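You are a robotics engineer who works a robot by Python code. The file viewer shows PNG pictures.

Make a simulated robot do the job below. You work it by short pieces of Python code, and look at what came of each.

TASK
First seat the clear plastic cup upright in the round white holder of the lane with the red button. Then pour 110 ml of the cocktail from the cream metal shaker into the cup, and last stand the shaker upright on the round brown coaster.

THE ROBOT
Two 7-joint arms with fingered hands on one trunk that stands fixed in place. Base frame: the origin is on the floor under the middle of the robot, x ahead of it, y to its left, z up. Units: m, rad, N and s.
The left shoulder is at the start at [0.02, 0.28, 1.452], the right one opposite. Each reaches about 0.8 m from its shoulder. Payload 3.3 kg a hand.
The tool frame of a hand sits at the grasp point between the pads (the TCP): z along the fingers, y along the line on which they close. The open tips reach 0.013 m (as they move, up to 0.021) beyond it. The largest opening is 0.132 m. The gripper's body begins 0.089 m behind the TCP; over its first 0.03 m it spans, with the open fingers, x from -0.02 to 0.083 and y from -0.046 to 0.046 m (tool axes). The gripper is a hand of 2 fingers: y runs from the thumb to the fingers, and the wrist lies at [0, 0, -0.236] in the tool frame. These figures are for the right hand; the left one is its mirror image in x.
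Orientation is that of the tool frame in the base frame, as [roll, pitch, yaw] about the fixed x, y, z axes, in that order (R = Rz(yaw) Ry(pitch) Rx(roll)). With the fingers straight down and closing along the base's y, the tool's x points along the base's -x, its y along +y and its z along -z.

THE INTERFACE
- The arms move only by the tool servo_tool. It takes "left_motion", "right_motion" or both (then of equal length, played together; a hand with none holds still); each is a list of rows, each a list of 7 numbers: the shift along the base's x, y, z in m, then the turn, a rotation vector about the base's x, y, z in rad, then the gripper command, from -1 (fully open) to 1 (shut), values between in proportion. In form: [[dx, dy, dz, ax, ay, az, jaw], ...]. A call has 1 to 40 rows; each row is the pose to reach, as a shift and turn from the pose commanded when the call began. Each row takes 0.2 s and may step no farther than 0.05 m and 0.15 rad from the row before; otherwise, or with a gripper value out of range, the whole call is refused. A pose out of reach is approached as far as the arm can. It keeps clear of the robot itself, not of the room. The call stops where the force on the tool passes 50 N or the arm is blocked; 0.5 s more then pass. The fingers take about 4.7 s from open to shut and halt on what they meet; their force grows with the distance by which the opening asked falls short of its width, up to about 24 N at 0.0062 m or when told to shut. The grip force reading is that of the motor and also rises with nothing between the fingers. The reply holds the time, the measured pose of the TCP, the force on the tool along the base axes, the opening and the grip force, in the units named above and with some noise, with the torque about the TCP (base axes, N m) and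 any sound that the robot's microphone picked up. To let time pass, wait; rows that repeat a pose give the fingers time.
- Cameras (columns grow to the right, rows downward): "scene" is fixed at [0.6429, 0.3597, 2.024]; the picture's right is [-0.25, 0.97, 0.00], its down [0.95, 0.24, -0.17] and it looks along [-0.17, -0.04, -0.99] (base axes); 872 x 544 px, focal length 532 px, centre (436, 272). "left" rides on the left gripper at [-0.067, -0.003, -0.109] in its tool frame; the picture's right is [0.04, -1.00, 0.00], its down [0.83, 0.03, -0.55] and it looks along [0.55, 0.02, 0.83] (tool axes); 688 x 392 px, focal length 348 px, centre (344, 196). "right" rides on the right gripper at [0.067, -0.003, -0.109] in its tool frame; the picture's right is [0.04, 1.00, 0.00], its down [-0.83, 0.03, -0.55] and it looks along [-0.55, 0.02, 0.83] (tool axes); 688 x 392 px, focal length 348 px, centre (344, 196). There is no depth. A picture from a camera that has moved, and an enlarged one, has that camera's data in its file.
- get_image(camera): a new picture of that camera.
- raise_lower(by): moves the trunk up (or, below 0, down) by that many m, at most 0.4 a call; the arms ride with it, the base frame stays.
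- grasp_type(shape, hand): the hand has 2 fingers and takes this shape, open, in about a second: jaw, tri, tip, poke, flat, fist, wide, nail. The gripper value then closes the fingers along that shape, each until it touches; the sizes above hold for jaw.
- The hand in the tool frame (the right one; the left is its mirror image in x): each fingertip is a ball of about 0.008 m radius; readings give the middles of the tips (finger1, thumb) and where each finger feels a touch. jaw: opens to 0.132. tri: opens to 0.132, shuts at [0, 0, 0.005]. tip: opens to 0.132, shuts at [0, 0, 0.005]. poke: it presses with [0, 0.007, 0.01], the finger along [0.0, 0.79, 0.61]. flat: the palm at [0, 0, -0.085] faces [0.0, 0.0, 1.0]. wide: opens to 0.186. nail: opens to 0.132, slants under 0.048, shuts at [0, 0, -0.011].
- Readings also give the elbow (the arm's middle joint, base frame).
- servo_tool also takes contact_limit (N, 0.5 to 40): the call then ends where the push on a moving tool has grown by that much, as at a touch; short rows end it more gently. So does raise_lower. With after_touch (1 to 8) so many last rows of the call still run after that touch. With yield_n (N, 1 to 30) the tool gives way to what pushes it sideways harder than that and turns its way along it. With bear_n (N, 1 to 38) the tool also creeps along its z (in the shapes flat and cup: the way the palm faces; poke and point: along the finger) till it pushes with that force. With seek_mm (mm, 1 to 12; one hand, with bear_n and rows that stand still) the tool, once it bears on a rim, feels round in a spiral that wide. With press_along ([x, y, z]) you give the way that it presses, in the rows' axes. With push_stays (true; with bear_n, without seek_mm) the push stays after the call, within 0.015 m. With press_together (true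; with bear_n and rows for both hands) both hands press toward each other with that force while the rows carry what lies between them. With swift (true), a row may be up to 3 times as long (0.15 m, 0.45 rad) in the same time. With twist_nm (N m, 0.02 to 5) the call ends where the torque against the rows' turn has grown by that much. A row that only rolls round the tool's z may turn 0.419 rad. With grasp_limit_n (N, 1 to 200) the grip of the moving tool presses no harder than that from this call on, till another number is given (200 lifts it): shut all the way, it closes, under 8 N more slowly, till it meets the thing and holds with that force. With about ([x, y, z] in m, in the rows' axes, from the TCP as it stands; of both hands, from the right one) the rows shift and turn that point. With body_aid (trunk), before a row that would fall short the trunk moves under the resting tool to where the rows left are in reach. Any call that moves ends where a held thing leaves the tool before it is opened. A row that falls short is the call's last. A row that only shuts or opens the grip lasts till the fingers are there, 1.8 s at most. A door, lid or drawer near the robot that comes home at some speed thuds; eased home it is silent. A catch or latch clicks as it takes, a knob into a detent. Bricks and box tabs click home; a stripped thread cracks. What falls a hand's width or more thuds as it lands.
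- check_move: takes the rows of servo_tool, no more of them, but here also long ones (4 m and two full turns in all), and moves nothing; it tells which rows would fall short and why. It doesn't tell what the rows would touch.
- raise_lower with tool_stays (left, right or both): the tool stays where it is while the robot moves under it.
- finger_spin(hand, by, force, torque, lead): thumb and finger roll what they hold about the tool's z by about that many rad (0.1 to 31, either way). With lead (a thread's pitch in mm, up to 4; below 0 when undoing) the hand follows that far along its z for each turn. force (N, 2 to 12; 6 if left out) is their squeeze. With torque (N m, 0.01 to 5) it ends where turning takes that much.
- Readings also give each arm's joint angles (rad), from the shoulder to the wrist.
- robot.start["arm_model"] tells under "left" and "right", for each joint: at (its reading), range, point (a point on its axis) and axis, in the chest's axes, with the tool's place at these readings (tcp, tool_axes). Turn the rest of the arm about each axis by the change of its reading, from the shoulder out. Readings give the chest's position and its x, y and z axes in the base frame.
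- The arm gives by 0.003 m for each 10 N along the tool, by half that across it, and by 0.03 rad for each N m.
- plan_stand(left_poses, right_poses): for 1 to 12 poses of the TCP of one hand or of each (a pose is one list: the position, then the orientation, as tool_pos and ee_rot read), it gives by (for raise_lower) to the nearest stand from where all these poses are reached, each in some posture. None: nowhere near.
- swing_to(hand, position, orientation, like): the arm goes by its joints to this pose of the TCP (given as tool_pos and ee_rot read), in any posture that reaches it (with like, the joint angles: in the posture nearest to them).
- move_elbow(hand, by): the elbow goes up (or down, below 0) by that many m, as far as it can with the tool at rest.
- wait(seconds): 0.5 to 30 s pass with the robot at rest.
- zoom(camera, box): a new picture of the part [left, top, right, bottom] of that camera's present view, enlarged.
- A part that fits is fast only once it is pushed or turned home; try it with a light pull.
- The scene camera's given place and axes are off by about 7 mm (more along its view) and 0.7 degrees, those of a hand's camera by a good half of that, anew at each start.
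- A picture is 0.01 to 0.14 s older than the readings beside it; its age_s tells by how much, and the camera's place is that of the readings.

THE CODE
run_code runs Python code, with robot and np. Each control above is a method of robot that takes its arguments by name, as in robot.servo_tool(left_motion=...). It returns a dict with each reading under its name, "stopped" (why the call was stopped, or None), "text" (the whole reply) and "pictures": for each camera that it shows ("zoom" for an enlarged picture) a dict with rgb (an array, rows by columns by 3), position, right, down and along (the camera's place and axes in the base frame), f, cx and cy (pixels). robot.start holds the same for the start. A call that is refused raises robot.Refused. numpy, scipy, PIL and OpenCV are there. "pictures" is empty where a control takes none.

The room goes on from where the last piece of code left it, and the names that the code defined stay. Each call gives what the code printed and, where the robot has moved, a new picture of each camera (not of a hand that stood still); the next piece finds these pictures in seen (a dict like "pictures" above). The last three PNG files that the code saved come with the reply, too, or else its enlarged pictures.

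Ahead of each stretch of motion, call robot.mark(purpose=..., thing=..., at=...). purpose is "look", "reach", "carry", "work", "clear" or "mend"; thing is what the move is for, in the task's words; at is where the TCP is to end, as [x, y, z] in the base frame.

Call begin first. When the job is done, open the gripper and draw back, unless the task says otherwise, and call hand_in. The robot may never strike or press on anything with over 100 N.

Request:
begin()

```text
The code runs in /workdir/runs/start0.
t: 0.0
left_tool_pos: [0.3903, 0.4097, 1.3375]
left_ee_rot: [-3.141, -0.002, -3.139]
left_contact_force: [0.2, 0.2, 0.4]
left_torque: [-0.01, -0.04, 0.0]
left_width: 0.1321
left_grasp_force: 0.2
left_shape: jaw
left_fingertips: [[-0.0007, 0.0743, 0.0053], [0.0, -0.0751, 0.0052]]
left_joint angles: [2.407, -0.169, 2.122, 1.607, 1.168, 0.805, -1.37]
left_elbow: [0.2249, 0.2586, 1.6583]
right_tool_pos: [0.3463, 0.0098, 1.4169]
right_ee_rot: [-3.141, 0.001, -3.14]
right_contact_force: [0.4, -0.1, -0.4]
right_torque: [0.01, 0.01, 0.01]
right_width: 0.1317
right_grasp_force: 0.0
right_shape: jaw
right_fingertips: [[0.0, 0.0738, 0.005], [-0.0001, -0.0738, 0.005]]
right_joint angles: [2.646, -0.332, -2.192, 1.189, -0.935, 1.292, 1.625]
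right_elbow: [0.1595, -0.1617, 1.6816]
trunk travel left (down, up): [-0.733, 0.028]
chest position: [0.0045, 0.0021, 1.4514]
chest axes: [[1.0, 0.0, -0.0034], [0.0, 1.0, -0.0015], [0.0034, 0.0015, 1.0]]
at 0 s; pictures: scene, right, left
```

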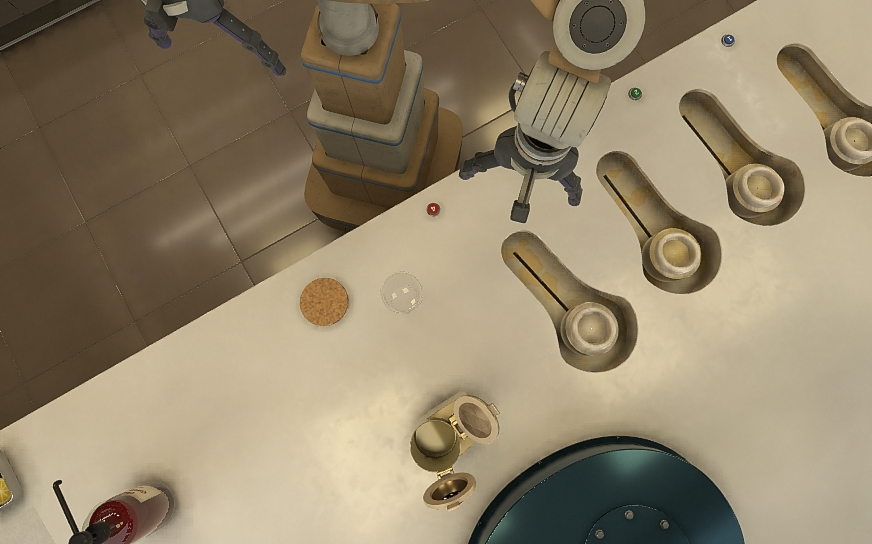

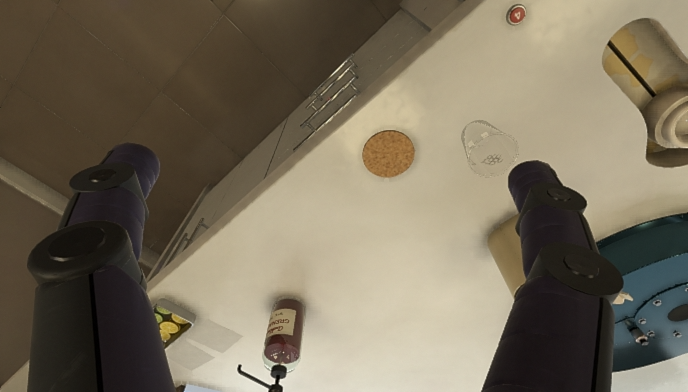

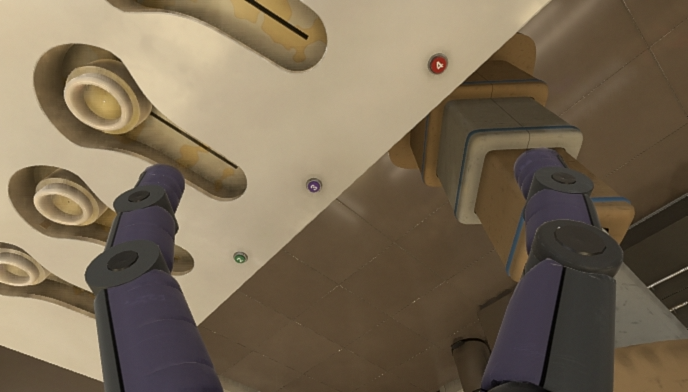

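```python
import json
from PIL import Image
S=robot.start
print(S.keys())
for c,p in S['pictures'].items():
    print(c,{k:v for k,v in p.items() if k!='rgb'})
print(S['arm_model'])
z1=robot.zoom(camera='scene',box=[385,380,535,520])
z2=robot.zoom(camera='scene',box=[285,250,445,350])
z3=robot.zoom(camera='scene',box=[490,220,690,385])
for z in (z1,z2,z3):
    print({k:(v if k!='rgb' else v.shape) for k,v in z['pictures']['zoom'].items()})
```

```text
dict_keys(['stopped', 'text', 't', 'left_tool_pos', 'left_ee_rot', 'left_contact_force', 'left_torque', 'left_width', 'left_grasp_force', 'left_shape', 'left_fingertips', 'left_joint angles', 'left_elbow', 'right_tool_pos', 'right_ee_rot', 'right_contact_force', 'right_torque', 'right_width', 'right_grasp_force', 'right_shape', 'right_fingertips', 'right_joint angles', 'right_elbow', 'trunk travel left (down, up)', 'chest position', 'chest axes', 'pictures', 'arm_model'])
scene {'position': array([0.6429, 0.3597, 2.024 ]), 'right': array([-0.246 ,  0.9693,  0.    ]), 'down': array([ 0.9548,  0.2423, -0.1722]), 'along': array([-0.1669, -0.0424, -0.9851]), 'f': 532.0, 'cx': 436.0, 'cy': 272.0, 'age_s': 0.029}
right {'position': array([0.2802, 0.0067, 1.5276]), 'right': array([-0.0422,  0.9991, -0.0014]), 'down': array([0.8335, 0.0358, 0.5514]), 'along': array([ 0.5509,  0.0221, -0.8343]), 'f': 347.9, 'cx': 344.0, 'cy': 196.0, 'age_s': 0.018}
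left {'position': array([0.4592, 0.4067, 1.4457]), 'right': array([-0.0424, -0.9991,  0.0013]), 'down': array([-0.8316,  0.036 ,  0.5542]), 'along': array([-0.5537,  0.0225, -0.8324]), 'f': 347.9, 'cx': 344.0, 'cy': 196.0, 'age_s': 0.027}
{'left': {'at': [2.40629, -0.17, 2.12197, 1.60727, 1.16815, 0.80442, -1.37026], 'range': [[-1.15192, 2.96706], [-0.40143, 2.56563], [-2.56563, 2.56563], [0.03491, 2.51327], [-1.46608, 1.46608], [-2.00713, 2.00713], [-3.00197, 3.00197]], 'point': [[0.0151, 0.212, 0.0013], [0.0151, 0.278, 0.0014], [0.0727, 0.2632, 0.0654], [0.2207, 0.2522, 0.208], [0.3312, 0.4157, 0.1754], [0.3814, 0.4056, 0.1265], [0.3817, 0.4057, 0.0715]], 'axis': [[0.0, -1.0, -0.0015], [-0.7439, -0.001, 0.6683], [-0.6587, 0.1703, -0.7329], [-0.5745, 0.5152, 0.636], [-0.676, 0.1395, -0.7236], [0.1994, 0.9799, 0.0026], [-0.005, -0.0016, 1.0]], 'slides': [False, False, False, False, False, False, False], 'tcp': [0.3826, 0.406, -0.1098], 'tool_axes': [[-1.0, 0.0002, -0.005], [0.0002, 1.0, 0.0016], [0.005, 0.0016, -1.0]]}, 'right': {'at': [2.64609, -0.33249, -2.19178, 1.18787, -0.93497, 1.29137, 1.62577], 'range': [[-1.15192, 2.96706], [-0.40143, 2.56563], [-2.56563, 2.56563], [0.03491, 2.51327], [-1.46608, 1.46608], [-2.00713, 2.00713], [-3.00197, 3.00197]], 'point': [[0.0151, -0.2163, 0.0006], [0.0151, -0.2824, 0.0005], [0.0542, -0.254, 0.0734], [0.1562, -0.166, 0.2289], [0.268, -0.0002, 0.2246], [0.336, 0.0036, 0.2055], [0.3364, 0.0037, 0.1505]], 'axis': [[0.0, -1.0, -0.0015], [0.8813, 0.0007, -0.4725], [0.4466, 0.3251, 0.8336], [-0.8065, 0.5497, 0.2177], [0.2695, 0.0139, 0.9629], [-0.0555, 0.9985, 0.0011], [0.0061, 0.0014, -1.0]], 'slides': [False, False, False, False, False, False, False], 'tcp': [0.3375, 0.004, -0.0308], 'tool_axes': [[-1.0, -0.0006, -0.0061], [-0.0006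, 1.0, 0.0014], [0.0061, 0.0014, -1.0]]}}
{'position': array([0.6429, 0.3597, 2.024 ]), 'right': array([-0.246 ,  0.9693,  0.    ]), 'down': array([ 0.9548,  0.2423, -0.1722]), 'along': array([-0.1669, -0.0424, -0.9851]), 'f': 2067.3, 'cx': 342.7, 'cy': -419.7, 'age_s': 0.029, 'rgb': (544, 872, 3)}
{'position': array([0.6429, 0.3597, 2.024 ]), 'right': array([-0.246 ,  0.9693,  0.    ]), 'down': array([ 0.9548,  0.2423, -0.1722]), 'along': array([-0.1669, -0.0424, -0.9851]), 'f': 2894.2, 'cx': 822.2, 'cy': 119.7, 'age_s': 0.029, 'rgb': (544, 872, 3)}
{'position': array([0.6429, 0.3597, 2.024 ]), 'right': array([-0.246 ,  0.9693,  0.    ]), 'down': array([ 0.9548,  0.2423, -0.1722]), 'along': array([-0.1669, -0.0424, -0.9851]), 'f': 1754.0, 'cx': -71.7, 'cy': 171.4, 'age_s': 0.029, 'rgb': (544, 872, 3)}
at 0 s; pictures: 002_zoom.png, 003_zoom.png, 004_zoom.png
```

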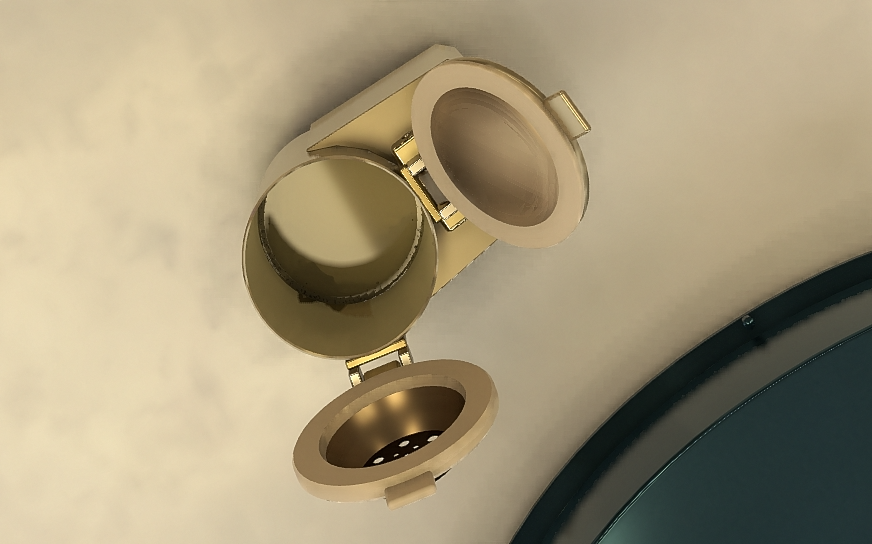

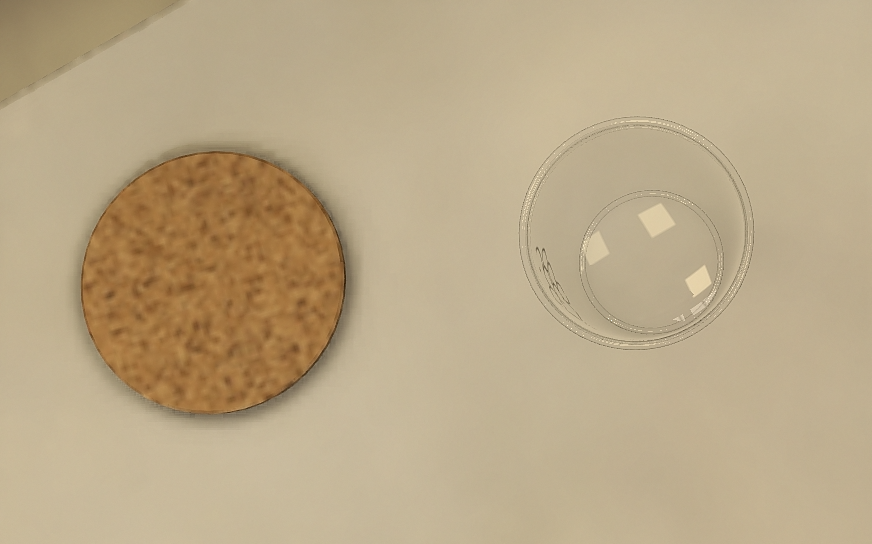

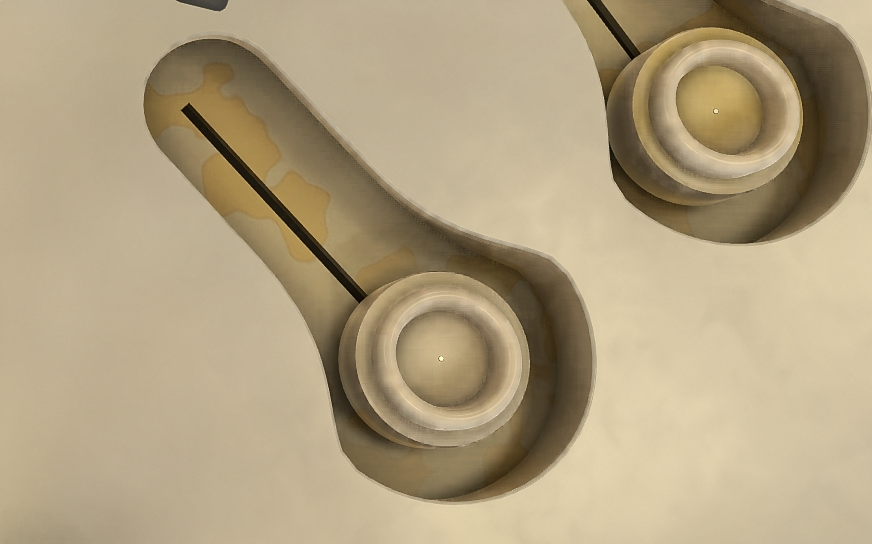

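```python
def ray(p,u,v):
    d=np.array(p['along'])+(u-p['cx'])/p['f']*np.array(p['right'])+(v-p['cy'])/p['f']*np.array(p['down'])
    return np.array(p['position']),d/np.linalg.norm(d)
def onz(p,u,v,z):
    o,d=ray(p,u,v); return o+d*(z-o[2])/d[2]
def tri(*obs):
    A=np.zeros((3,3));b=np.zeros(3)
    rs=[ray(*o) for o in obs]
    for o,d in rs:
        M=np.eye(3)-np.outer(d,d);A+=M;b+=M@o
    x=np.linalg.solve(A,b)
    return x,[float(np.linalg.norm(np.cross(x-o,d))) for o,d in rs]
def proj(p,X):
    X=np.asarray(X,float)-p['position']
    z=X@p['along']
    return np.stack([p['cx']+p['f']*(X@p['right'])/z,p['cy']+p['f']*(X@p['down'])/z],-1)
np.set_printoptions(precision=4,suppress=True)
P0=S['pictures']
print('red',tri((P0['scene'],433,209),(P0['right'],516.5,14),(P0['left'],438,64)))
print('green',tri((P0['scene'],635,93),(P0['left'],240,258)))
print('coaster',tri((P0['scene'],324,301.5),(P0['right'],388.5,153)))
r1=robot.zoom(camera='right',box=[440,100,560,200])
r2=robot.zoom(camera='right',box=[470,180,688,380])
r3=robot.zoom(camera='right',box=[570,0,688,180])
```

```text
red (array([0.3302, 0.2742, 0.9251]), [0.004786840585910782, 0.00034256586665771355, 0.0045089571947189225])
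green (array([-0.0679,  0.6546,  0.8859]), [0.0023829548764385568, 0.002382954876438746])
coaster (array([0.5743, 0.1031, 0.928 ]), [0.00023968203885446483, 0.00023968203885449984])
at 0 s; pictures: 005_zoom.png, 006_zoom.png, 007_zoom.png
```

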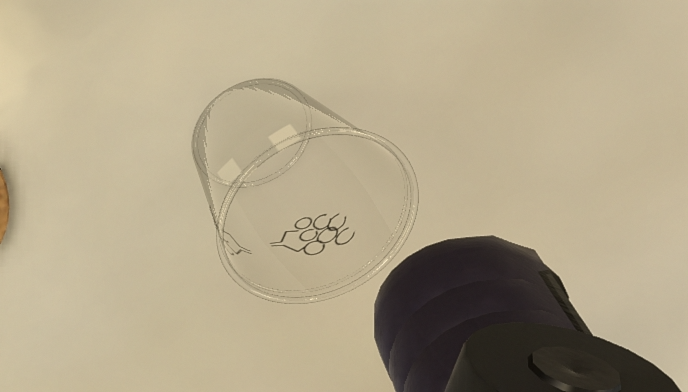

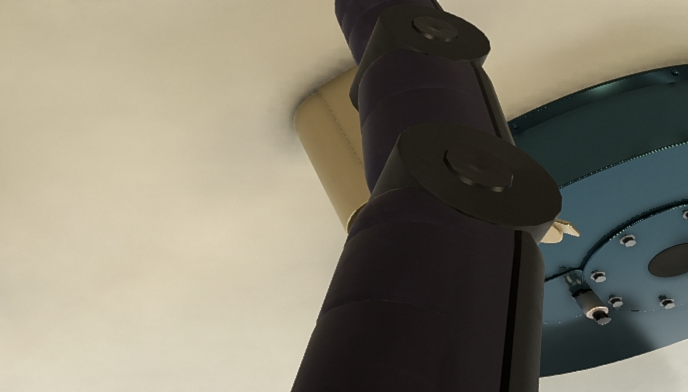

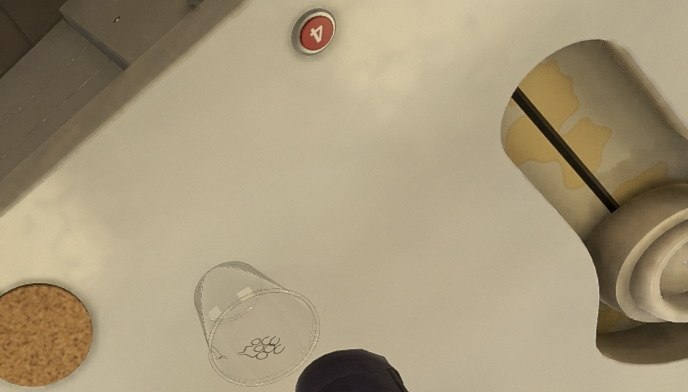

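```python
Z1,Z2,Z3=[z['pictures']['zoom'] for z in (z1,z2,z3)]
R1,R2,R3=[z['pictures']['zoom'] for z in (r1,r2,r3)]
print('cup rim',tri((Z2,636.5,233),(R1,317.5,215)))
print('cup bottom',tri((Z2,651,262),(R1,252,133)))
from scipy.optimize import least_squares
def fitcirc(obs,x0,fixz=None):
    def res(x):
        r=[]
        z=x[2] if fixz is None else fixz
        for p,pts in obs:
            for u,v in pts:
                X=onz(p,u,v,z); r.append(np.hypot(X[0]-x[0],X[1]-x[1])-x[3])
        return r
    s=least_squares(res,x0); 
    if fixz is not None: s.x[2]=fixz
    return s.x,np.abs(s.fun).max()
print('rim',fitcirc([(Z2,[(519,233),(754,233),(636,116),(636,350)]),(R1,[(216,238),(419,192),(340,127),(295,303)])],[.58,.26,1.02,.04]))
print('bot',fitcirc([(Z2,[(579,262),(723,262),(651,190),(651,334)]),(R1,[(192,145),(312,120),(264,78),(240,188)])],[.58,.26,.92,.03]))
print('coaster',fitcirc([(Z2,[(81,285),(345,280),(217,151),(210,413)])],[.58,.1,.92,.05],fixz=0.928))
for z in (0.92,0.94,0.96):
    print('holder',z,fitcirc([(Z3,[(397,358),(489,358),(442,310),(442,407)])],[.58,.6,.92,.03],fixz=z),fitcirc([(Z3,[(356,358),(530,358),(442,272),(442,446)])],[.58,.6,.92,.03],fixz=z))
for z in (1.05,1.08,1.1,1.12,1.15):
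    print('shaker',z,fitcirc([(Z1,[(243,258),(438,255),(340,153),(340,359)])],[.8,.4,.92,.04],fixz=z))
```

```text
cup rim (array([0.5276, 0.2622, 1.0136]), [0.0008235875120009042, 0.000823587512000729])
cup bottom (array([0.5274, 0.262 , 0.9282]), [0.0011268936718623202, 0.001126893671862212])
rim (array([0.5281, 0.2618, 1.0154, 0.0412]), np.float64(0.0014306537705016803))
bot (array([0.5277, 0.2618, 0.9291, 0.0276]), np.float64(0.0014829915461853325))
coaster (array([0.5747, 0.1031, 0.928 , 0.0502]), np.float64(4.4430281715988895e-05))
holder 0.92 (array([0.4918, 0.6544, 0.92  , 0.0296]), np.float64(0.0007685697023713384)) (array([0.4918, 0.6544, 0.92  , 0.0545]), np.float64(6.04698352249175e-05))
holder 0.94 (array([0.4945, 0.6491, 0.94  , 0.0291]), np.float64(0.0007546381156746593)) (array([0.4945, 0.6491, 0.94  , 0.0535]), np.float64(5.937328451221385e-05))
holder 0.96 (array([0.4973, 0.6437, 0.96  , 0.0285]), np.float64(0.0007407277811345599)) (array([0.4973, 0.6437, 0.96  , 0.0525]), np.float64(5.828110859214253e-05))
shaker 1.05 (array([0.7786, 0.3931, 1.05  , 0.0444]), np.float64(0.00032111859844188156))
shaker 1.08 (array([0.7744, 0.392 , 1.08  , 0.0431]), np.float64(0.00031122860270375863))
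shaker 1.1 (array([0.7716, 0.3913, 1.1   , 0.0422]), np.float64(0.00030462964116778624))
shaker 1.12 (array([0.7688, 0.3907, 1.12  , 0.0412]), np.float64(0.0002980231805840214))
shaker 1.15 (array([0.7646, 0.3896, 1.15  , 0.0399]), np.float64(0.00028815628978734464))
at 0 s; pictures: none, as the robot has not moved
```

```python
r4=robot.zoom(camera='right',box=[470,200,580,310]);R4=r4['pictures']['zoom']
l1=robot.zoom(camera='left',box=[20,35,190,155]);L1=l1['pictures']['zoom']
z4=robot.zoom(camera='scene',box=[385,385,530,476]);Z4=z4['pictures']['zoom']
```

```text
at 0 s; pictures: 008_zoom.png, 009_zoom.png, 010_zoom.png
```

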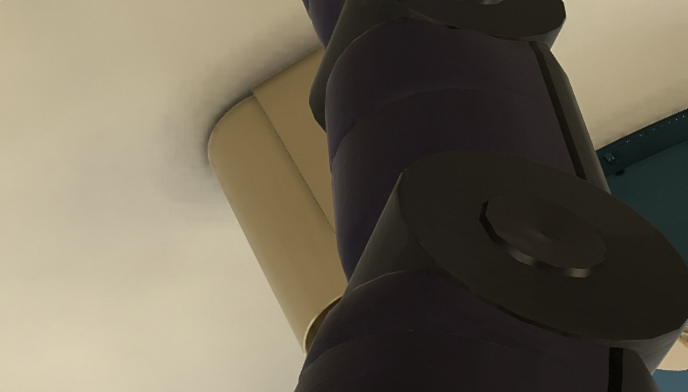

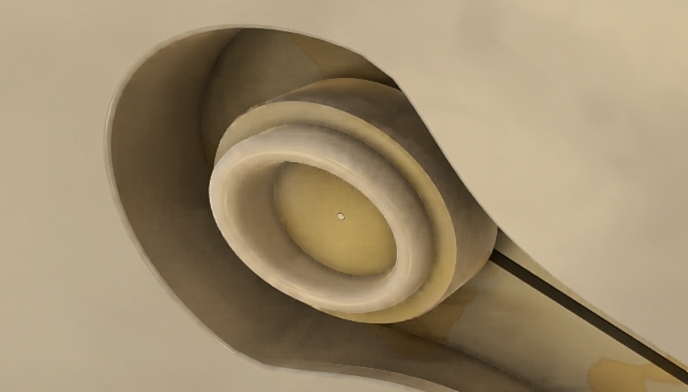

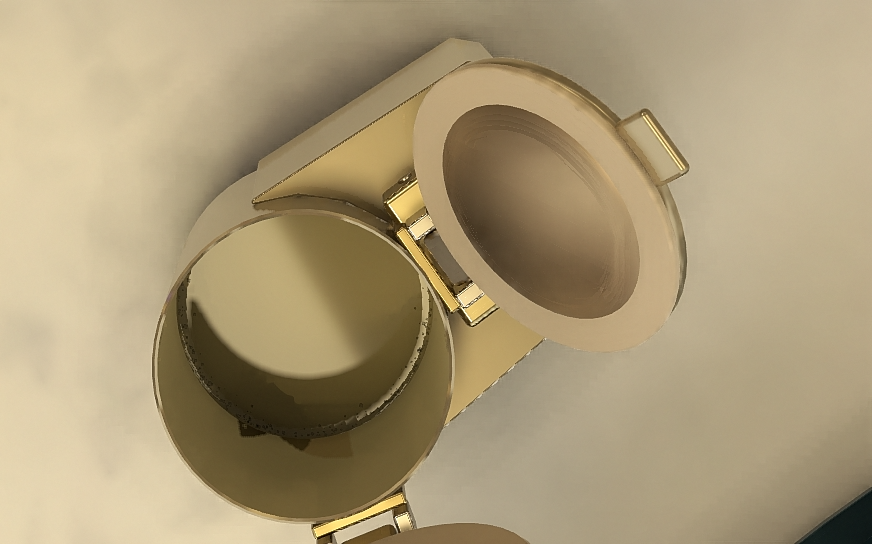

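```python
print('holder3 dot',tri((Z3,716,111),(L1,341,216)))
print('holder3 ring outer',fitcirc([(Z3,[(650,108),(789,108),(720,40),(720,178)]),(L1,[(209,192),(300,124),(432,245),(355,312)])],[.3,.8,.92,.045]))
print('holder3 base top',fitcirc([(Z3,[(633,110),(802,110),(718,28),(718,194)]),(L1,[(290,101),(456,250),(378,323),(222,135)])],[.3,.8,.92,.045]))
print('holder4 dot right cam',tri((Z3,441,358.5),(R3,685,263)))
print('corner bottom',tri((Z4,259,163),(R4,252,91)))
print('shaker bottom',fitcirc([(Z4,[(250,173),(215,201),(195,228)]),(R4,[(245,96),(222,115),(210,137)])],[.77,.39,.92,.04],fixz=0.925))
print('shaker rim',fitcirc([(Z4,[(152,368),(455,362),(303,209),(303,523)]),(R4,[(303,342),(312,320),(338,298)])],[.77,.39,1.1,.04]))
for nm,u,v,z in [('blk bot0',259,163,.925),('blk bot1',451,38,.925),('blk bot2',480,42,.925),('blk top0',252,202,1.07),('top1',430,86,1.07),('top0b',447,424,1.07),('top1b',542,340,1.07)]:
    print(nm,onz(Z4,u,v,z))
print('strainer tab',tri((Z1,436,492),(R2,579,235)))
```

```text
holder3 dot (array([0.2862, 0.806 , 0.8861]), [0.003624956932033127, 0.0036249569320328783])
holder3 ring outer (array([0.2918, 0.7983, 0.9112, 0.0469]), np.float64(0.004633260318160672))
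holder3 base top (array([0.2877, 0.8046, 0.8934, 0.0562]), np.float64(0.004029695048258473))
holder4 dot right cam (array([0.4922, 0.6552, 0.9086]), [0.001806504726896664, 0.0018065047268966922])
corner bottom (array([0.738 , 0.3658, 0.928 ]), [0.0013211740675602066, 0.0013211740675600863])
shaker bottom (array([0.7746, 0.394 , 0.925 , 0.0436]), np.float64(0.0011744771260365494))
shaker rim (array([0.7751, 0.3913, 1.0825, 0.0432]), np.float64(0.0014480733348958275))
blk bot0 [0.7374 0.3668 0.925 ]
blk bot1 [0.6818 0.4195 0.925 ]
blk bot2 [0.6806 0.4293 0.925 ]
blk top0 [0.7361 0.3667 1.07  ]
top1 [0.6915 0.4089 1.07  ]
top0b [0.7821 0.4363 1.07  ]
top1b [0.7528 0.4573 1.07  ]
strainer tab (array([0.7953, 0.4896, 1.1282]), [0.06492953134551459, 0.06492953134551464])
at 0 s; pictures: none, as the robot has not moved
```

```python
import cv2
def avgzoom(cam,box,n=1):
    ps=[robot.zoom(camera=cam,box=box)['pictures']['zoom'] for _ in range(n)]
    p=dict(ps[-1]); p['rgb']=np.mean([q['rgb'].astype(float) for q in ps],0).astype(np.uint8); return p
Z5=avgzoom('scene',[400,412,472,477])
im=np.ascontiguousarray(np.clip((Z5['rgb']/255.)**0.7*255,0,255).astype(np.uint8))
def circ(c,r,n=72,R=np.eye(3)):
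    a=np.linspace(0,2*np.pi,n,endpoint=False)
    return np.array(c)+(np.c_[r*np.cos(a),r*np.sin(a),0*a])@R.T
def dots(im,p,X,col=(255,0,0)):
    for u,v in proj(p,X): 
        if abs(u)<5000 and abs(v)<5000: cv2.circle(im,(int(round(u)),int(round(v))),1,col,-1)
for z,col in((0.93,(255,0,0)),(0.97,(0,255,0)),(1.01,(0,0,255))):
    dots(im,Z5,circ([0.7745,0.392,z],0.0415,24),col)
Image.fromarray(im).save('a.png')
Z6=avgzoom('scene',[450,110,600,230]);Image.fromarray(np.clip((Z6['rgb']/255.)**0.6*255,0,255).astype(np.uint8)).save('b.png')
Z7=avgzoom('scene',[135,0,295,90]);Image.fromarray(np.clip((Z7['rgb']/255.)**0.6*255,0,255).astype(np.uint8)).save('c.png')
```

```text
at 0 s; pictures: a.png, b.png, c.png
```

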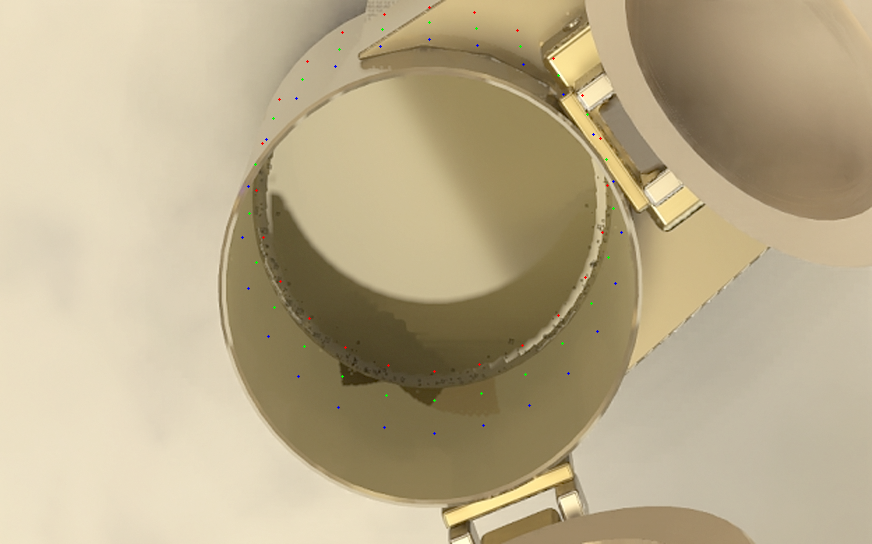

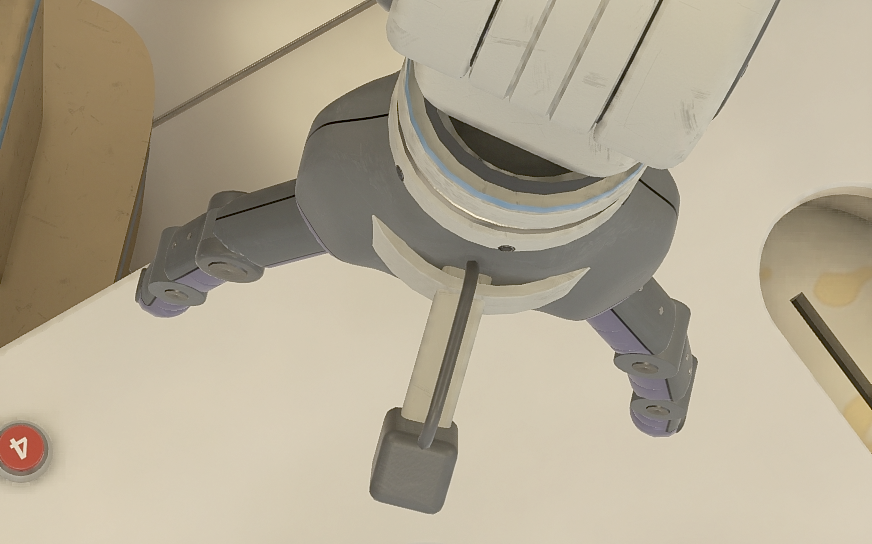

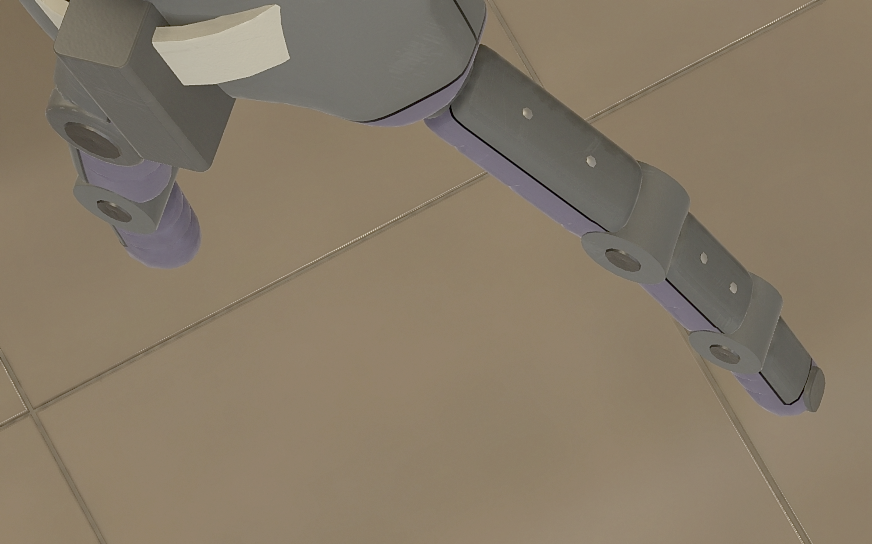

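```python
from scipy.spatial.transform import Rotation as Rot
camR=dict(position=np.array([0.067,-0.003,-0.109]),right=np.array([0.042,0.999,0.0]),down=np.array([-0.833,0.035,-0.552]),along=np.array([-0.552,0.022,0.834]),f=347.9,cx=344,cy=196)
for u,v in[(75,243),(99,175),(582,266),(558,194)]:
    o,d=ray(camR,u,v);print(o+d*(0.0105-o[0])/d[0])
AM=S['arm_model']
def fk(q,hand='left',full=False):
    m=AM[hand];R=np.eye(3);t=np.zeros(3);pts=[]
    for i in range(7):
        p=np.array(m['point'][i]);a=np.array(m['axis'][i]);a/=np.linalg.norm(a)
        pts.append(R@p+t)
        Ri=Rot.from_rotvec(a*(q[i]-m['at'][i])).as_matrix()
        t=R@(p-Ri@p)+t;R=R@Ri
    P=R@np.array(m['tcp'])+t;RR=R@np.array(m['tool_axes']).T
    return (P,RR,np.array(pts)) if full else (P,RR)
def toolR(yaw,pitch,roll=0,hand='left'):
    # z toward yaw, pitched down by pitch; camera on top; roll about z (deg)
    y,p=np.radians([yaw,pitch])
    z=np.array([np.cos(y)*np.cos(p),np.sin(y)*np.cos(p),-np.sin(p)])
    yy=np.array([-np.sin(y),np.cos(y),0])*(1 if hand=='left' else -1)
    return np.c_[np.cross(yy,z),yy,z]@Rot.from_euler('z',roll,degrees=True).as_matrix()
def rpy(R): return Rot.from_matrix(R).as_euler('xyz').tolist()
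def ik(P,R,chest,q0=None,hand='left',w=0.002):
    m=AM[hand];lo,hi=np.array(m['range']).T
    q0=np.clip(np.array(m['at'] if q0 is None else q0),lo+.031,hi-.031)
    def res(q):
        p,r=fk(q,hand)
        return np.r_[p+chest-P,0.3*Rot.from_matrix(r@R.T).as_rotvec(),w*(q-q0)]
    s=least_squares(res,q0,bounds=(lo+.03,hi-.03))
    return s.x,np.linalg.norm(s.fun[:6])
import warnings;warnings.filterwarnings('ignore')
C=np.array([0.775,0.392]);ub=np.array([np.cos(np.radians(140)),np.sin(np.radians(140))])
for off,yaws in((0.05,(-40,-35,-30,-25,-20)),(0.025,(30,35,40,45,50))):
  for yaw in yaws:
    for pitch in (0,15):
        P=np.r_[C+off*ub,1.02]
        r=robot.plan_stand(left_poses=[list(P)+rpy(toolR(yaw,pitch+0.01))])
        print(off,yaw,pitch,r.get('by'),r['text'][:100].replace('\n',' '))
```

```text
[ 0.0105 -0.0634 -0.0474]
[ 0.0105 -0.0757 -0.0168]
[ 0.0105  0.0553 -0.0499]
[ 0.0105  0.066  -0.0183]
0.05 -40 0 None by: None
0.05 -40 15 None by: None
0.05 -35 0 None by: None
0.05 -35 15 None by: None
0.05 -30 0 None by: None
0.05 -30 15 None by: None
0.05 -25 0 -0.5 by: -0.5
0.05 -25 15 None by: None
0.05 -20 0 -0.5 by: -0.5
0.05 -20 15 -0.4 by: -0.4
0.025 30 0 -0.5 by: -0.5
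0.025 30 15 -0.4 by: -0.4
0.025 35 0 -0.5 by: -0.5
0.025 35 15 -0.4 by: -0.4
0.025 40 0 -0.5 by: -0.5
0.025 40 15 None by: None
0.025 45 0 None by: None
0.025 45 15 None by: None
0.025 50 0 None by: None
0.025 50 15 None by: None
at 0 s; pictures: scene
```

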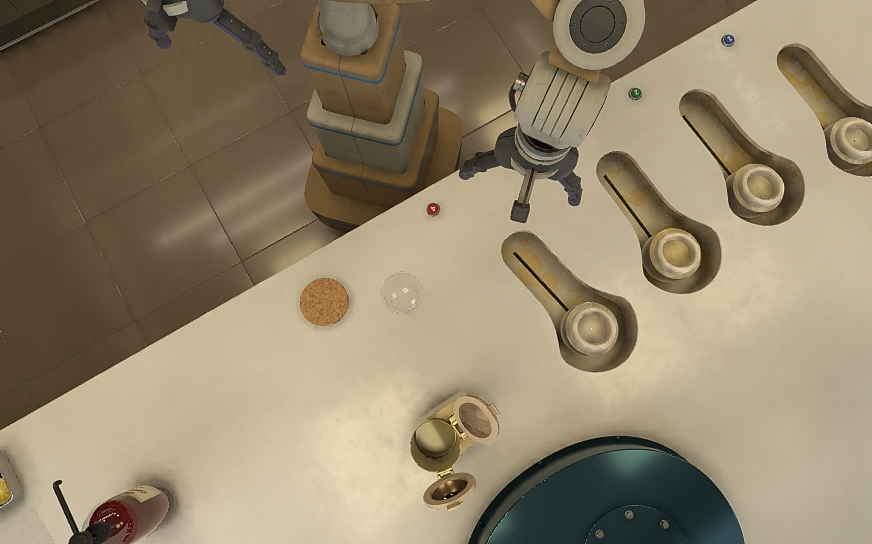

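```python
print('edge',onz(P0['scene'],0,430,.924),onz(P0['scene'],350,232,.924),onz(P0['scene'],757,0,.924))
ch=np.array(S['chest position'])
def track(poses,chest,q):
    for nm,P,R in poses:
        p,r=fk(q);p=p+chest;rv=Rot.from_matrix(R@r.T).as_rotvec()
        for s in np.linspace(0,1,12)[1:]:
            q,e=ik(p+(np.array(P)-p)*s,Rot.from_rotvec(rv*s).as_matrix()@r,chest,q)
        pts=fk(q,full=True)[2]+chest
        print(nm,'err %.4f'%e,np.round(q,2),'elbow',np.round(pts[3],3),'wrist',np.round(pts[5],3))
    return q
q=np.array(S['left_joint angles'])
q=track([('pre',[0.46,0.275,1.385],toolR(-10,30))],ch,q)
c2=ch-[0,0,.33]
q=track([('cup',[0.52,0.263,0.995],toolR(-10,30)),('up',[0.52,0.3,1.07],toolR(0,30)),('hold',[0.485,0.653,0.965],toolR(30,30)),
 ('back',[0.44,0.62,1.07],toolR(25,30)),('mid',[0.6,0.5,1.06],toolR(-15,15)),('presh',[0.68,0.455,1.035],toolR(-25,10)),('sh',np.r_[C+0.05*ub,1.025],toolR(-25,8)),
 ('lift',[0.68,0.45,1.08],toolR(-15,8)),('prep',[0.42,0.68,1.05],toolR(40,8)),('pour',[0.41,0.68,1.04],toolR(40,8,80)),('prep',[0.42,0.68,1.08],toolR(40,8)),('m',[0.56,0.4,1.08],toolR(0,8)),('coast',[0.55,0.12,1.03],toolR(-35,8))],c2,q)

cmd={'P':np.array(S['left_tool_pos']),'R':Rot.from_euler('xyz',S['left_ee_rot']).as_matrix(),'g':-1.0}
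def rows_from(poses):
    return [list(map(float,np.r_[np.array(P)-cmd['P'],Rot.from_matrix(R@cmd['R'].T).as_rotvec(),g])) for P,R,g in poses]
def ease(n):
    t=np.arange(1,n+1)/n; return 0.5-0.5*np.cos(np.pi*t)
def line(P,R,n,g=None,start=None,lin=False):
    p0,r0,g0=start if start else (cmd['P'],cmd['R'],cmd['g'])
    g=g0 if g is None else g
    rv=Rot.from_matrix(R@r0.T).as_rotvec()
    return [(p0+(np.array(P)-p0)*s,Rot.from_rotvec(rv*s).as_matrix()@r0,g0+(g-g0)*s) for s in (np.arange(1,n+1)/n if lin else ease(n))]
r=robot.check_move(left_motion=rows_from(line([0.46,0.275,1.385],toolR(-10,30),14)))
print(r)
```

```text
edge [ 0.9808 -0.4522  0.924 ] [0.4178 0.1138 0.924 ] [-0.3424  0.873   0.924 ]
pre err 0.0000 [ 2.69 -0.34  2.46  2.45  1.04 -0.51 -2.03] elbow [0.161 0.199 1.696] wrist [0.258 0.311 1.503]
cup err 0.0025 [ 2.41 -0.37  2.54  2.2   0.92 -0.7  -1.82] elbow [0.222 0.189 1.313] wrist [0.318 0.302 1.113]
up err 0.0114 [ 2.66 -0.37  2.54  2.19  0.74 -0.46 -1.6 ] elbow [0.169 0.189 1.357] wrist [0.315 0.314 1.188]
hold err 0.0000 [ 2.25  0.31  2.27  1.75  0.56 -0.55 -1.56] elbow [0.241 0.39  1.28 ] wrist [0.308 0.551 1.083]
back err 0.0000 [ 2.58  0.18  2.04  1.97  0.79 -0.34 -1.79] elbow [0.179 0.358 1.356] wrist [0.255 0.533 1.188]
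mid err 0.0000 [ 2.23  0.53  2.45  1.28  1.17 -0.28 -2.07] elbow [0.224 0.442 1.256] wrist [0.38  0.559 1.121]
presh err 0.0001 [ 1.65  0.58  2.52  0.25  1.1  -0.41 -1.45] elbow [0.255 0.455 1.12 ] wrist [0.469 0.553 1.076]
sh err 0.0011 [ 1.44  0.35  1.57  0.2   0.04 -0.98 -0.08] elbow [0.282 0.406 1.091] wrist [0.524 0.522 1.058]
lift err 0.0000 [ 1.48 -0.09  1.43  1.21  0.19 -1.39 -0.06] elbow [0.312 0.282 1.103] wrist [0.454 0.511 1.113]
prep err 0.0000 [ 1.48 -0.13  1.61  2.07  0.13 -1.24 -0.09] elbow [0.311 0.269 1.096] wrist [0.241 0.53  1.083]
pour err 0.0000 [ 1.18 -0.09  1.58  2.08 -0.54 -1.24 -0.64] elbow [0.29  0.281 1.011] wrist [0.231 0.53  1.073]
prep err 0.0000 [ 1.26 -0.09  1.25  2.07  0.45 -1.26 -0.01] elbow [0.301 0.281 1.043] wrist [0.241 0.53  1.113]
m err 0.0001 [ 1.12 -0.37  0.77  2.04  1.25 -1.53 -0.51] elbow [0.279 0.193 1.02 ] wrist [0.326 0.4   1.113]
coast err 0.0448 [ 0.75 -0.37  0.03  2.04  1.44 -1.87 -0.25] elbow [0.227 0.176 0.944] wrist [0.344 0.272 1.105]
{'stopped': None, 'text': 'every row is in reach\nleft fingertips at the last pose, as now bent (base frame): [[0.477, 0.346, 1.384], [0.451, 0.199, 1.383]]', 'every row is in reach': '', 'left fingertips at the last pose, as now bent (base frame)': [[0.477, 0.346, 1.384], [0.451, 0.199, 1.383]], 'pictures': {}}
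at 0 s; pictures: scene
```

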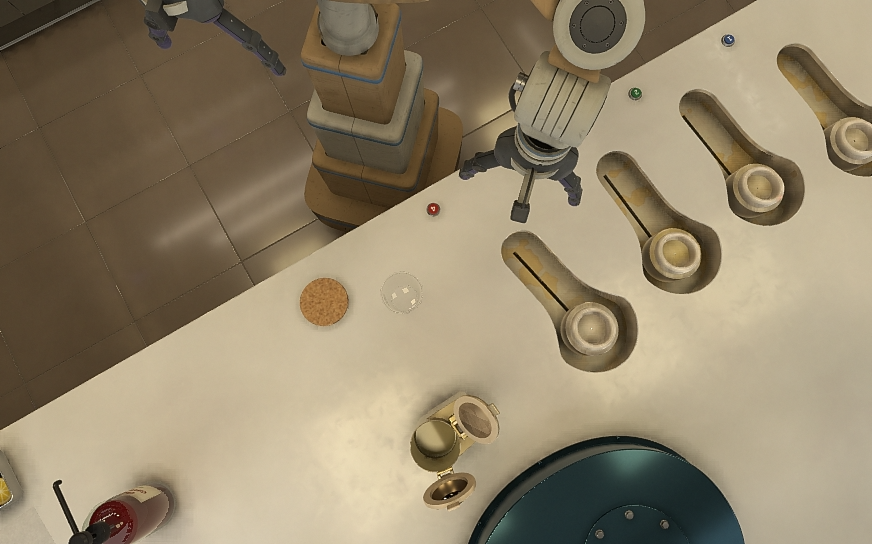

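```python
lo,hi=np.array(AM['left']['range']).T
def scan(nm,P,R,chest,j3s=(2.4,2.0,1.5,1.0,0.5,0,-0.5,-1,-1.5,-2,-2.4)):
    print(nm)
    for j3 in j3s:
        best=None
        for q0 in ([1.4,0.2,1.5,0,0,0],[2.2,0.3,1.5,0.5,0,-1.5*np.sign(j3)],[1,0.8,1.5,0,0,2.5],[1,0.8,1.5,0,0,-2.5]):
            def res(x):
                q=np.insert(x,2,j3);p,r=fk(q)
                return np.r_[p+chest-P,0.3*Rot.from_matrix(r@R.T).as_rotvec()]
            s=least_squares(res,q0,bounds=(np.delete(lo,2),np.delete(hi,2)),max_nfev=25)
            if best is None or s.cost<best.cost: best=s
            if s.cost<1e-7:break
        if best.cost<2e-6:
            q=np.insert(best.x,2,j3);print('   ',np.round(q,2),'elbow',np.round(fk(q,full=True)[2][3]+chest,2),'margin %.2f'%min((q-lo).min(),(hi-q).min()))
scan('pre',[0.48,0.27,1.37],toolR(-10,30),ch)
scan('cup',[0.52,0.263,0.995],toolR(-10,30),c2)
scan('hold',[0.485,0.653,0.965],toolR(25,30),c2)
scan('presh',[0.67,0.455,1.035],toolR(-24,10),c2)
scan('prep',[0.44,0.70,1.06],toolR(30,8),c2)
scan('pour',[0.42,0.69,1.04],toolR(30,8,80),c2)
scan('coast',[0.55,0.12,1.03],toolR(-30,8),c2)
```

```text
pre
    [-0.76  2.18  1.    2.37 -0.91 -0.57 -2.03] elbow [0.16 0.5  1.58] margin 0.14
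    [-0.46  2.4   0.5   2.37 -0.52 -0.56 -2.02] elbow [0.14 0.47 1.64] margin 0.14
    [ 0.61 -0.01  0.    2.37  0.38 -1.98  1.13] elbow [0.21 0.28 1.23] margin 0.03
    [ 0.74  0.47 -0.5   2.37  1.08 -1.99  1.1 ] elbow [0.22 0.4  1.28] margin 0.02
    [ 1.91  1.03 -1.5   2.37 -1.26 -0.58 -2.04] elbow [0.18 0.51 1.51] margin 0.14
    [ 2.28  0.99 -2.    2.37 -1.   -0.57 -2.03] elbow [0.16 0.51 1.56] margin 0.14
    [ 2.55  0.87 -2.4   2.37 -0.73 -0.56 -2.02] elbow [0.15 0.49 1.61] margin 0.14
cup
    [-0.99  2.22  1.    2.21 -0.71 -0.68 -2.24] elbow [0.19 0.5  1.22] margin 0.16
    [-0.7   2.46  0.5   2.22 -0.35 -0.65 -2.14] elbow [0.19 0.45 1.29] margin 0.11
    [ 0.52 -0.09  0.    2.22  0.48 -1.73  0.96] elbow [0.19 0.25 0.89] margin 0.28
    [ 0.68  0.33 -0.5   2.18  1.33 -1.8   0.75] elbow [0.22 0.36 0.92] margin 0.13
    [ 1.32  0.93 -1.    2.19 -1.28 -0.76 -2.38] elbow [0.21 0.5  1.09] margin 0.19
    [ 1.68  1.   -1.5   2.2  -1.03 -0.72 -2.32] elbow [0.2  0.51 1.15] margin 0.31
    [ 2.05  0.95 -2.    2.21 -0.79 -0.68 -2.26] elbow [0.19 0.5  1.2 ] margin 0.30
    [ 2.32  0.82 -2.4   2.22 -0.55 -0.66 -2.2 ] elbow [0.19 0.48 1.25] margin 0.17
hold
    [ 2.42  0.53  2.4   1.73  0.51 -0.45 -1.88] elbow [0.2  0.44 1.29] margin 0.17
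    [ 2.04  0.24  2.    1.69  0.91 -0.65 -1.5 ] elbow [0.27 0.37 1.24] margin 0.56
    [ 1.6   0.1   1.5   1.63  1.22 -0.95 -1.08] elbow [0.31 0.34 1.13] margin 0.25
    [ 1.15  0.14  1.    1.62  1.26 -1.31 -0.5 ] elbow [0.29 0.34 1.02] margin 0.20
    [ 0.28  0.96  0.5   1.65 -1.1  -0.81  2.91] elbow [0.09 0.53 0.98] margin 0.09
    [ 0.45  1.61 -0.5   1.73 -0.57 -0.47 -2.8 ] elbow [0.04 0.57 1.13] margin 0.20
    [ 0.98  1.6  -1.    1.72 -0.59 -0.48 -2.82] elbow [0.04 0.57 1.13] margin 0.18
    [ 1.49  1.59 -1.5   1.72 -0.6  -0.48 -2.83] elbow [0.04 0.57 1.12] margin 0.17
    [ 2.01  1.59 -2.    1.72 -0.61 -0.49 -2.84] elbow [0.04 0.57 1.12] margin 0.16
    [ 2.43  1.6  -2.4   1.72 -0.62 -0.49 -2.85] elbow [0.04 0.57 1.12] margin 0.15
presh
    [ 1.77  0.5   2.4   0.56  1.18 -0.53 -1.59] elbow [0.27 0.44 1.15] margin 0.17
    [ 1.72  0.38  2.    0.6   1.15 -0.9  -1.33] elbow [0.28 0.41 1.15] margin 0.32
    [ 1.33  0.13  1.5   0.93 -0.63 -1.44  0.59] elbow [0.3  0.35 1.06] margin 0.53
    [ 1.17  0.41  1.    0.61 -1.14 -0.92  1.34] elbow [0.26 0.42 1.04] margin 0.33
    [ 1.13  0.57  0.5   0.57 -1.17 -0.47  1.65] elbow [0.25 0.45 1.05] margin 0.29
    [ 1.11  0.7   0.    0.68 -1.07 -0.07  1.99] elbow [0.23 0.47 1.05] margin 0.39
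    [ 1.12  0.86 -0.5   0.85 -0.81  0.22  2.37] elbow [0.21 0.49 1.06] margin 0.63
    [ 1.24  0.98 -1.    0.97 -0.47  0.37  2.73] elbow [0.2  0.51 1.08] margin 0.28
    [ 1.66  1.01 -2.    1.01  0.18  0.42 -2.97] elbow [0.2  0.51 1.13] margin 0.03
    [ 1.8   0.94 -2.4   0.97  0.47  0.37 -2.71] elbow [0.21 0.5  1.15] margin 0.17
prep
    [ 2.28  0.45  2.    1.82  1.09 -0.94 -1.93] elbow [0.22 0.43 1.28] margin 0.38
    [ 1.41  0.05  1.5   1.89  0.23 -1.42 -0.09] elbow [0.31 0.32 1.08] margin 0.45
    [ 0.36  0.6   1.    1.83 -0.98 -0.86  2.31] elbow [0.11 0.46 0.92] margin 0.48
    [ 0.55  1.93 -1.    1.89  0.2  -0.58 -2.85] elbow [-0.01  0.56  1.2 ] margin 0.15
pour
    [ 2.25  0.52  2.    1.88  1.3  -0.99  2.72] elbow [0.21 0.45 1.26] margin 0.17
    [ 1.43  0.07  1.5   1.95  0.62 -1.49 -1.88] elbow [0.31 0.33 1.08] margin 0.47
    [ 0.13  0.63  1.    1.93 -0.9  -0.77  1.05] elbow [0.06 0.47 0.9 ] margin 0.57
    [ 0.24  2.03 -1.    1.96  0.51 -0.64  2.08] elbow [0.01 0.55 1.23] margin 0.53
    [ 1.16  1.9  -1.5   1.97  0.18 -0.6   1.84] elbow [-0.04  0.57  1.15] margin 0.54
    [ 1.97  1.95 -2.    1.97 -0.08 -0.59  1.66] elbow [-0.05  0.56  1.08] margin 0.54
coast
    [ 0.59 -0.4   0.5   1.99 -1.36 -1.03  2.08] elbow [0.19 0.18 0.91] margin 0.00
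    [ 0.51  0.07  0.    2.03 -0.95 -0.86  2.37] elbow [0.19 0.3  0.88] margin 0.47
    [ 0.67  0.52 -0.5   2.05 -0.54 -0.75  2.65] elbow [0.2  0.41 0.93] margin 0.35
    [ 0.97  0.76 -1.    2.06 -0.23 -0.71  2.85] elbow [0.22 0.46 1.01] margin 0.15
    [ 1.32  0.84 -1.5   2.07  0.01 -0.7   3.  ] elbow [0.23 0.48 1.07] margin 0.00
    [ 1.96  0.66 -2.4   2.06  0.44 -0.73 -2.98] elbow [0.25 0.44 1.2 ] margin 0.02
at 0 s; pictures: none, as the robot has not moved
```

```python
J=(2.4,2.0,1.5,1.0,0.5,0,-0.5)
scan('cup -30 40',[0.52,0.263,0.995],toolR(-30,40),c2,J[:4])
scan('cup -20 45',[0.52,0.263,0.995],toolR(-20,45),c2,J[:4])
scan('cup -35 30',[0.52,0.263,0.995],toolR(-35,30),c2,J[:4])
c3=c2+[0,0,0.15]
scan('pour hi',[0.42,0.69,1.04],toolR(30,8,80),c3,J)
scan('prep hi',[0.44,0.70,1.06],toolR(30,8),c3,J)
for y in (-20,-35,-50):
    scan('coast hi %d'%y,[0.55,0.12,1.03],toolR(y,8),c3,J)
up=np.array([0,0,.33])
seq=[([0.46,0.30,1.06],toolR(-30,35)),([0.52,0.265,0.995],toolR(-30,35)),([0.52,0.3,1.05],toolR(-25,35)),([0.485,0.653,1.03],toolR(20,35)),([0.485,0.653,0.965],toolR(20,35)),
 ([0.45,0.63,1.06],toolR(15,30)),([0.6,0.5,1.06],toolR(-15,15)),([0.68,0.455,1.035],toolR(-24,10)),(np.r_[C+0.05*ub,1.025],toolR(-23,8)),([0.68,0.45,1.08],toolR(-15,8)),([0.42,0.68,1.05],toolR(30,8)),([0.42,0.69,1.04],toolR(30,8,80)),([0.42,0.68,1.05],toolR(30,8)),([0.56,0.4,0.95],toolR(0,8)),([0.55,0.12,0.88],toolR(-35,8))]
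print(robot.check_move(left_motion=rows_from([(np.array(P)+up,R,-1) for P,R in seq]))['text'])
```

```text
cup -30 40
    [ 2.36 -0.19  2.4   1.92  1.18 -0.22 -2.08] elbow [0.24 0.24 1.31] margin 0.17
    [-0.94  2.13  1.    1.97 -0.62 -0.08 -2.69] elbow [0.17 0.51 1.21] margin 0.21
cup -20 45
    [ 2.41 -0.36  2.4   1.96  1.04 -0.21 -1.79] elbow [0.22 0.2  1.32] margin 0.05
    [-0.89  2.27  1.    1.98 -0.79 -0.15 -2.4 ] elbow [0.19 0.49 1.24] margin 0.26
cup -35 30
    [ 2.27 -0.04  2.4   1.92  1.37 -0.33 -2.36] elbow [0.26 0.29 1.29] margin 0.10
    [-1.06  1.98  1.    2.01 -0.38 -0.09 -2.92] elbow [0.15 0.54 1.18] margin 0.08
pour hi
    [ 1.27  0.27  2.4   1.58 -1.31 -1.3  -0.78] elbow [0.28 0.38 1.17] margin 0.15
    [ 0.93  0.13  2.    1.6  -1.26 -0.98 -0.31] elbow [0.24 0.34 1.09] margin 0.20
    [ 0.5   0.11  1.5   1.65 -0.98 -0.67  0.08] elbow [0.16 0.34 1.02] margin 0.48
    [ 0.05  0.29  1.    1.71 -0.57 -0.44  0.49] elbow [0.05 0.39 1.  ] margin 0.69
    [-0.4   0.73  0.5   1.73  0.04 -0.34  1.  ] elbow [-0.04  0.49  1.07] margin 0.75
    [-0.76  1.38  0.    1.69  0.71 -0.5   1.57] elbow [0.   0.57 1.21] margin 0.39
    [-0.46  1.55 -0.5   1.67  0.86 -0.58  1.71] elbow [0.03 0.57 1.24] margin 0.61
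prep hi
    [ 1.85  0.7   2.4   1.58  1.1  -1.17 -2.1 ] elbow [0.23 0.48 1.31] margin 0.17
    [ 1.05  0.14  2.    1.58 -1.12 -1.07  0.89] elbow [0.26 0.35 1.12] margin 0.35
    [ 0.6   0.13  1.5   1.61 -0.95 -0.75  1.39] elbow [0.18 0.35 1.04] margin 0.52
    [ 0.15  0.32  1.    1.66 -0.59 -0.5   1.85] elbow [0.08 0.4  1.01] margin 0.72
    [-0.32  0.78  0.5   1.69 -0.02 -0.38  2.41] elbow [-0.02  0.49  1.08] margin 0.59
coast hi -20
    [ 0.08 -0.24  0.    1.84 -0.33 -0.55  1.46] elbow [0.07 0.21 0.99] margin 0.17
    [ 0.2   0.22 -0.5   1.85  0.08 -0.52  1.83] elbow [0.1  0.33 1.  ] margin 0.62
coast hi -35
    [ 0.3  -0.32  0.5   1.67 -1.08 -0.62  1.57] elbow [0.13 0.2  1.01] margin 0.08
    [ 0.23  0.07  0.    1.73 -0.7  -0.41  1.87] elbow [0.11 0.3  1.  ] margin 0.47
    [ 0.34  0.45 -0.5   1.76 -0.27 -0.3   2.18] elbow [0.13 0.39 1.03] margin 0.75
coast hi -50
    [ 0.49 -0.09  0.5   1.37 -1.36 -0.48  1.7 ] elbow [0.18 0.27 1.03] margin 0.11
    [ 0.42  0.23  0.    1.47 -0.99 -0.16  1.97] elbow [0.16 0.35 1.03] margin 0.48
    [ 0.5   0.53 -0.5   1.55 -0.56  0.04  2.26] elbow [0.16 0.42 1.06] margin 0.74
left hand would fall short: row 12, 13, 14, 15 (row 12: joint 5, 7 at its end (1 is at the shoulder); short by 0.002 m and 0.209 rad; another posture of the arm reaches the last pose; with body_aid the robot looks for a place from which the rows are in reach)
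left fingertips at the last pose, as now bent (base frame): [[0.596, 0.177, 1.21], [0.511, 0.055, 1.21]]
at 0 s; pictures: scene
```

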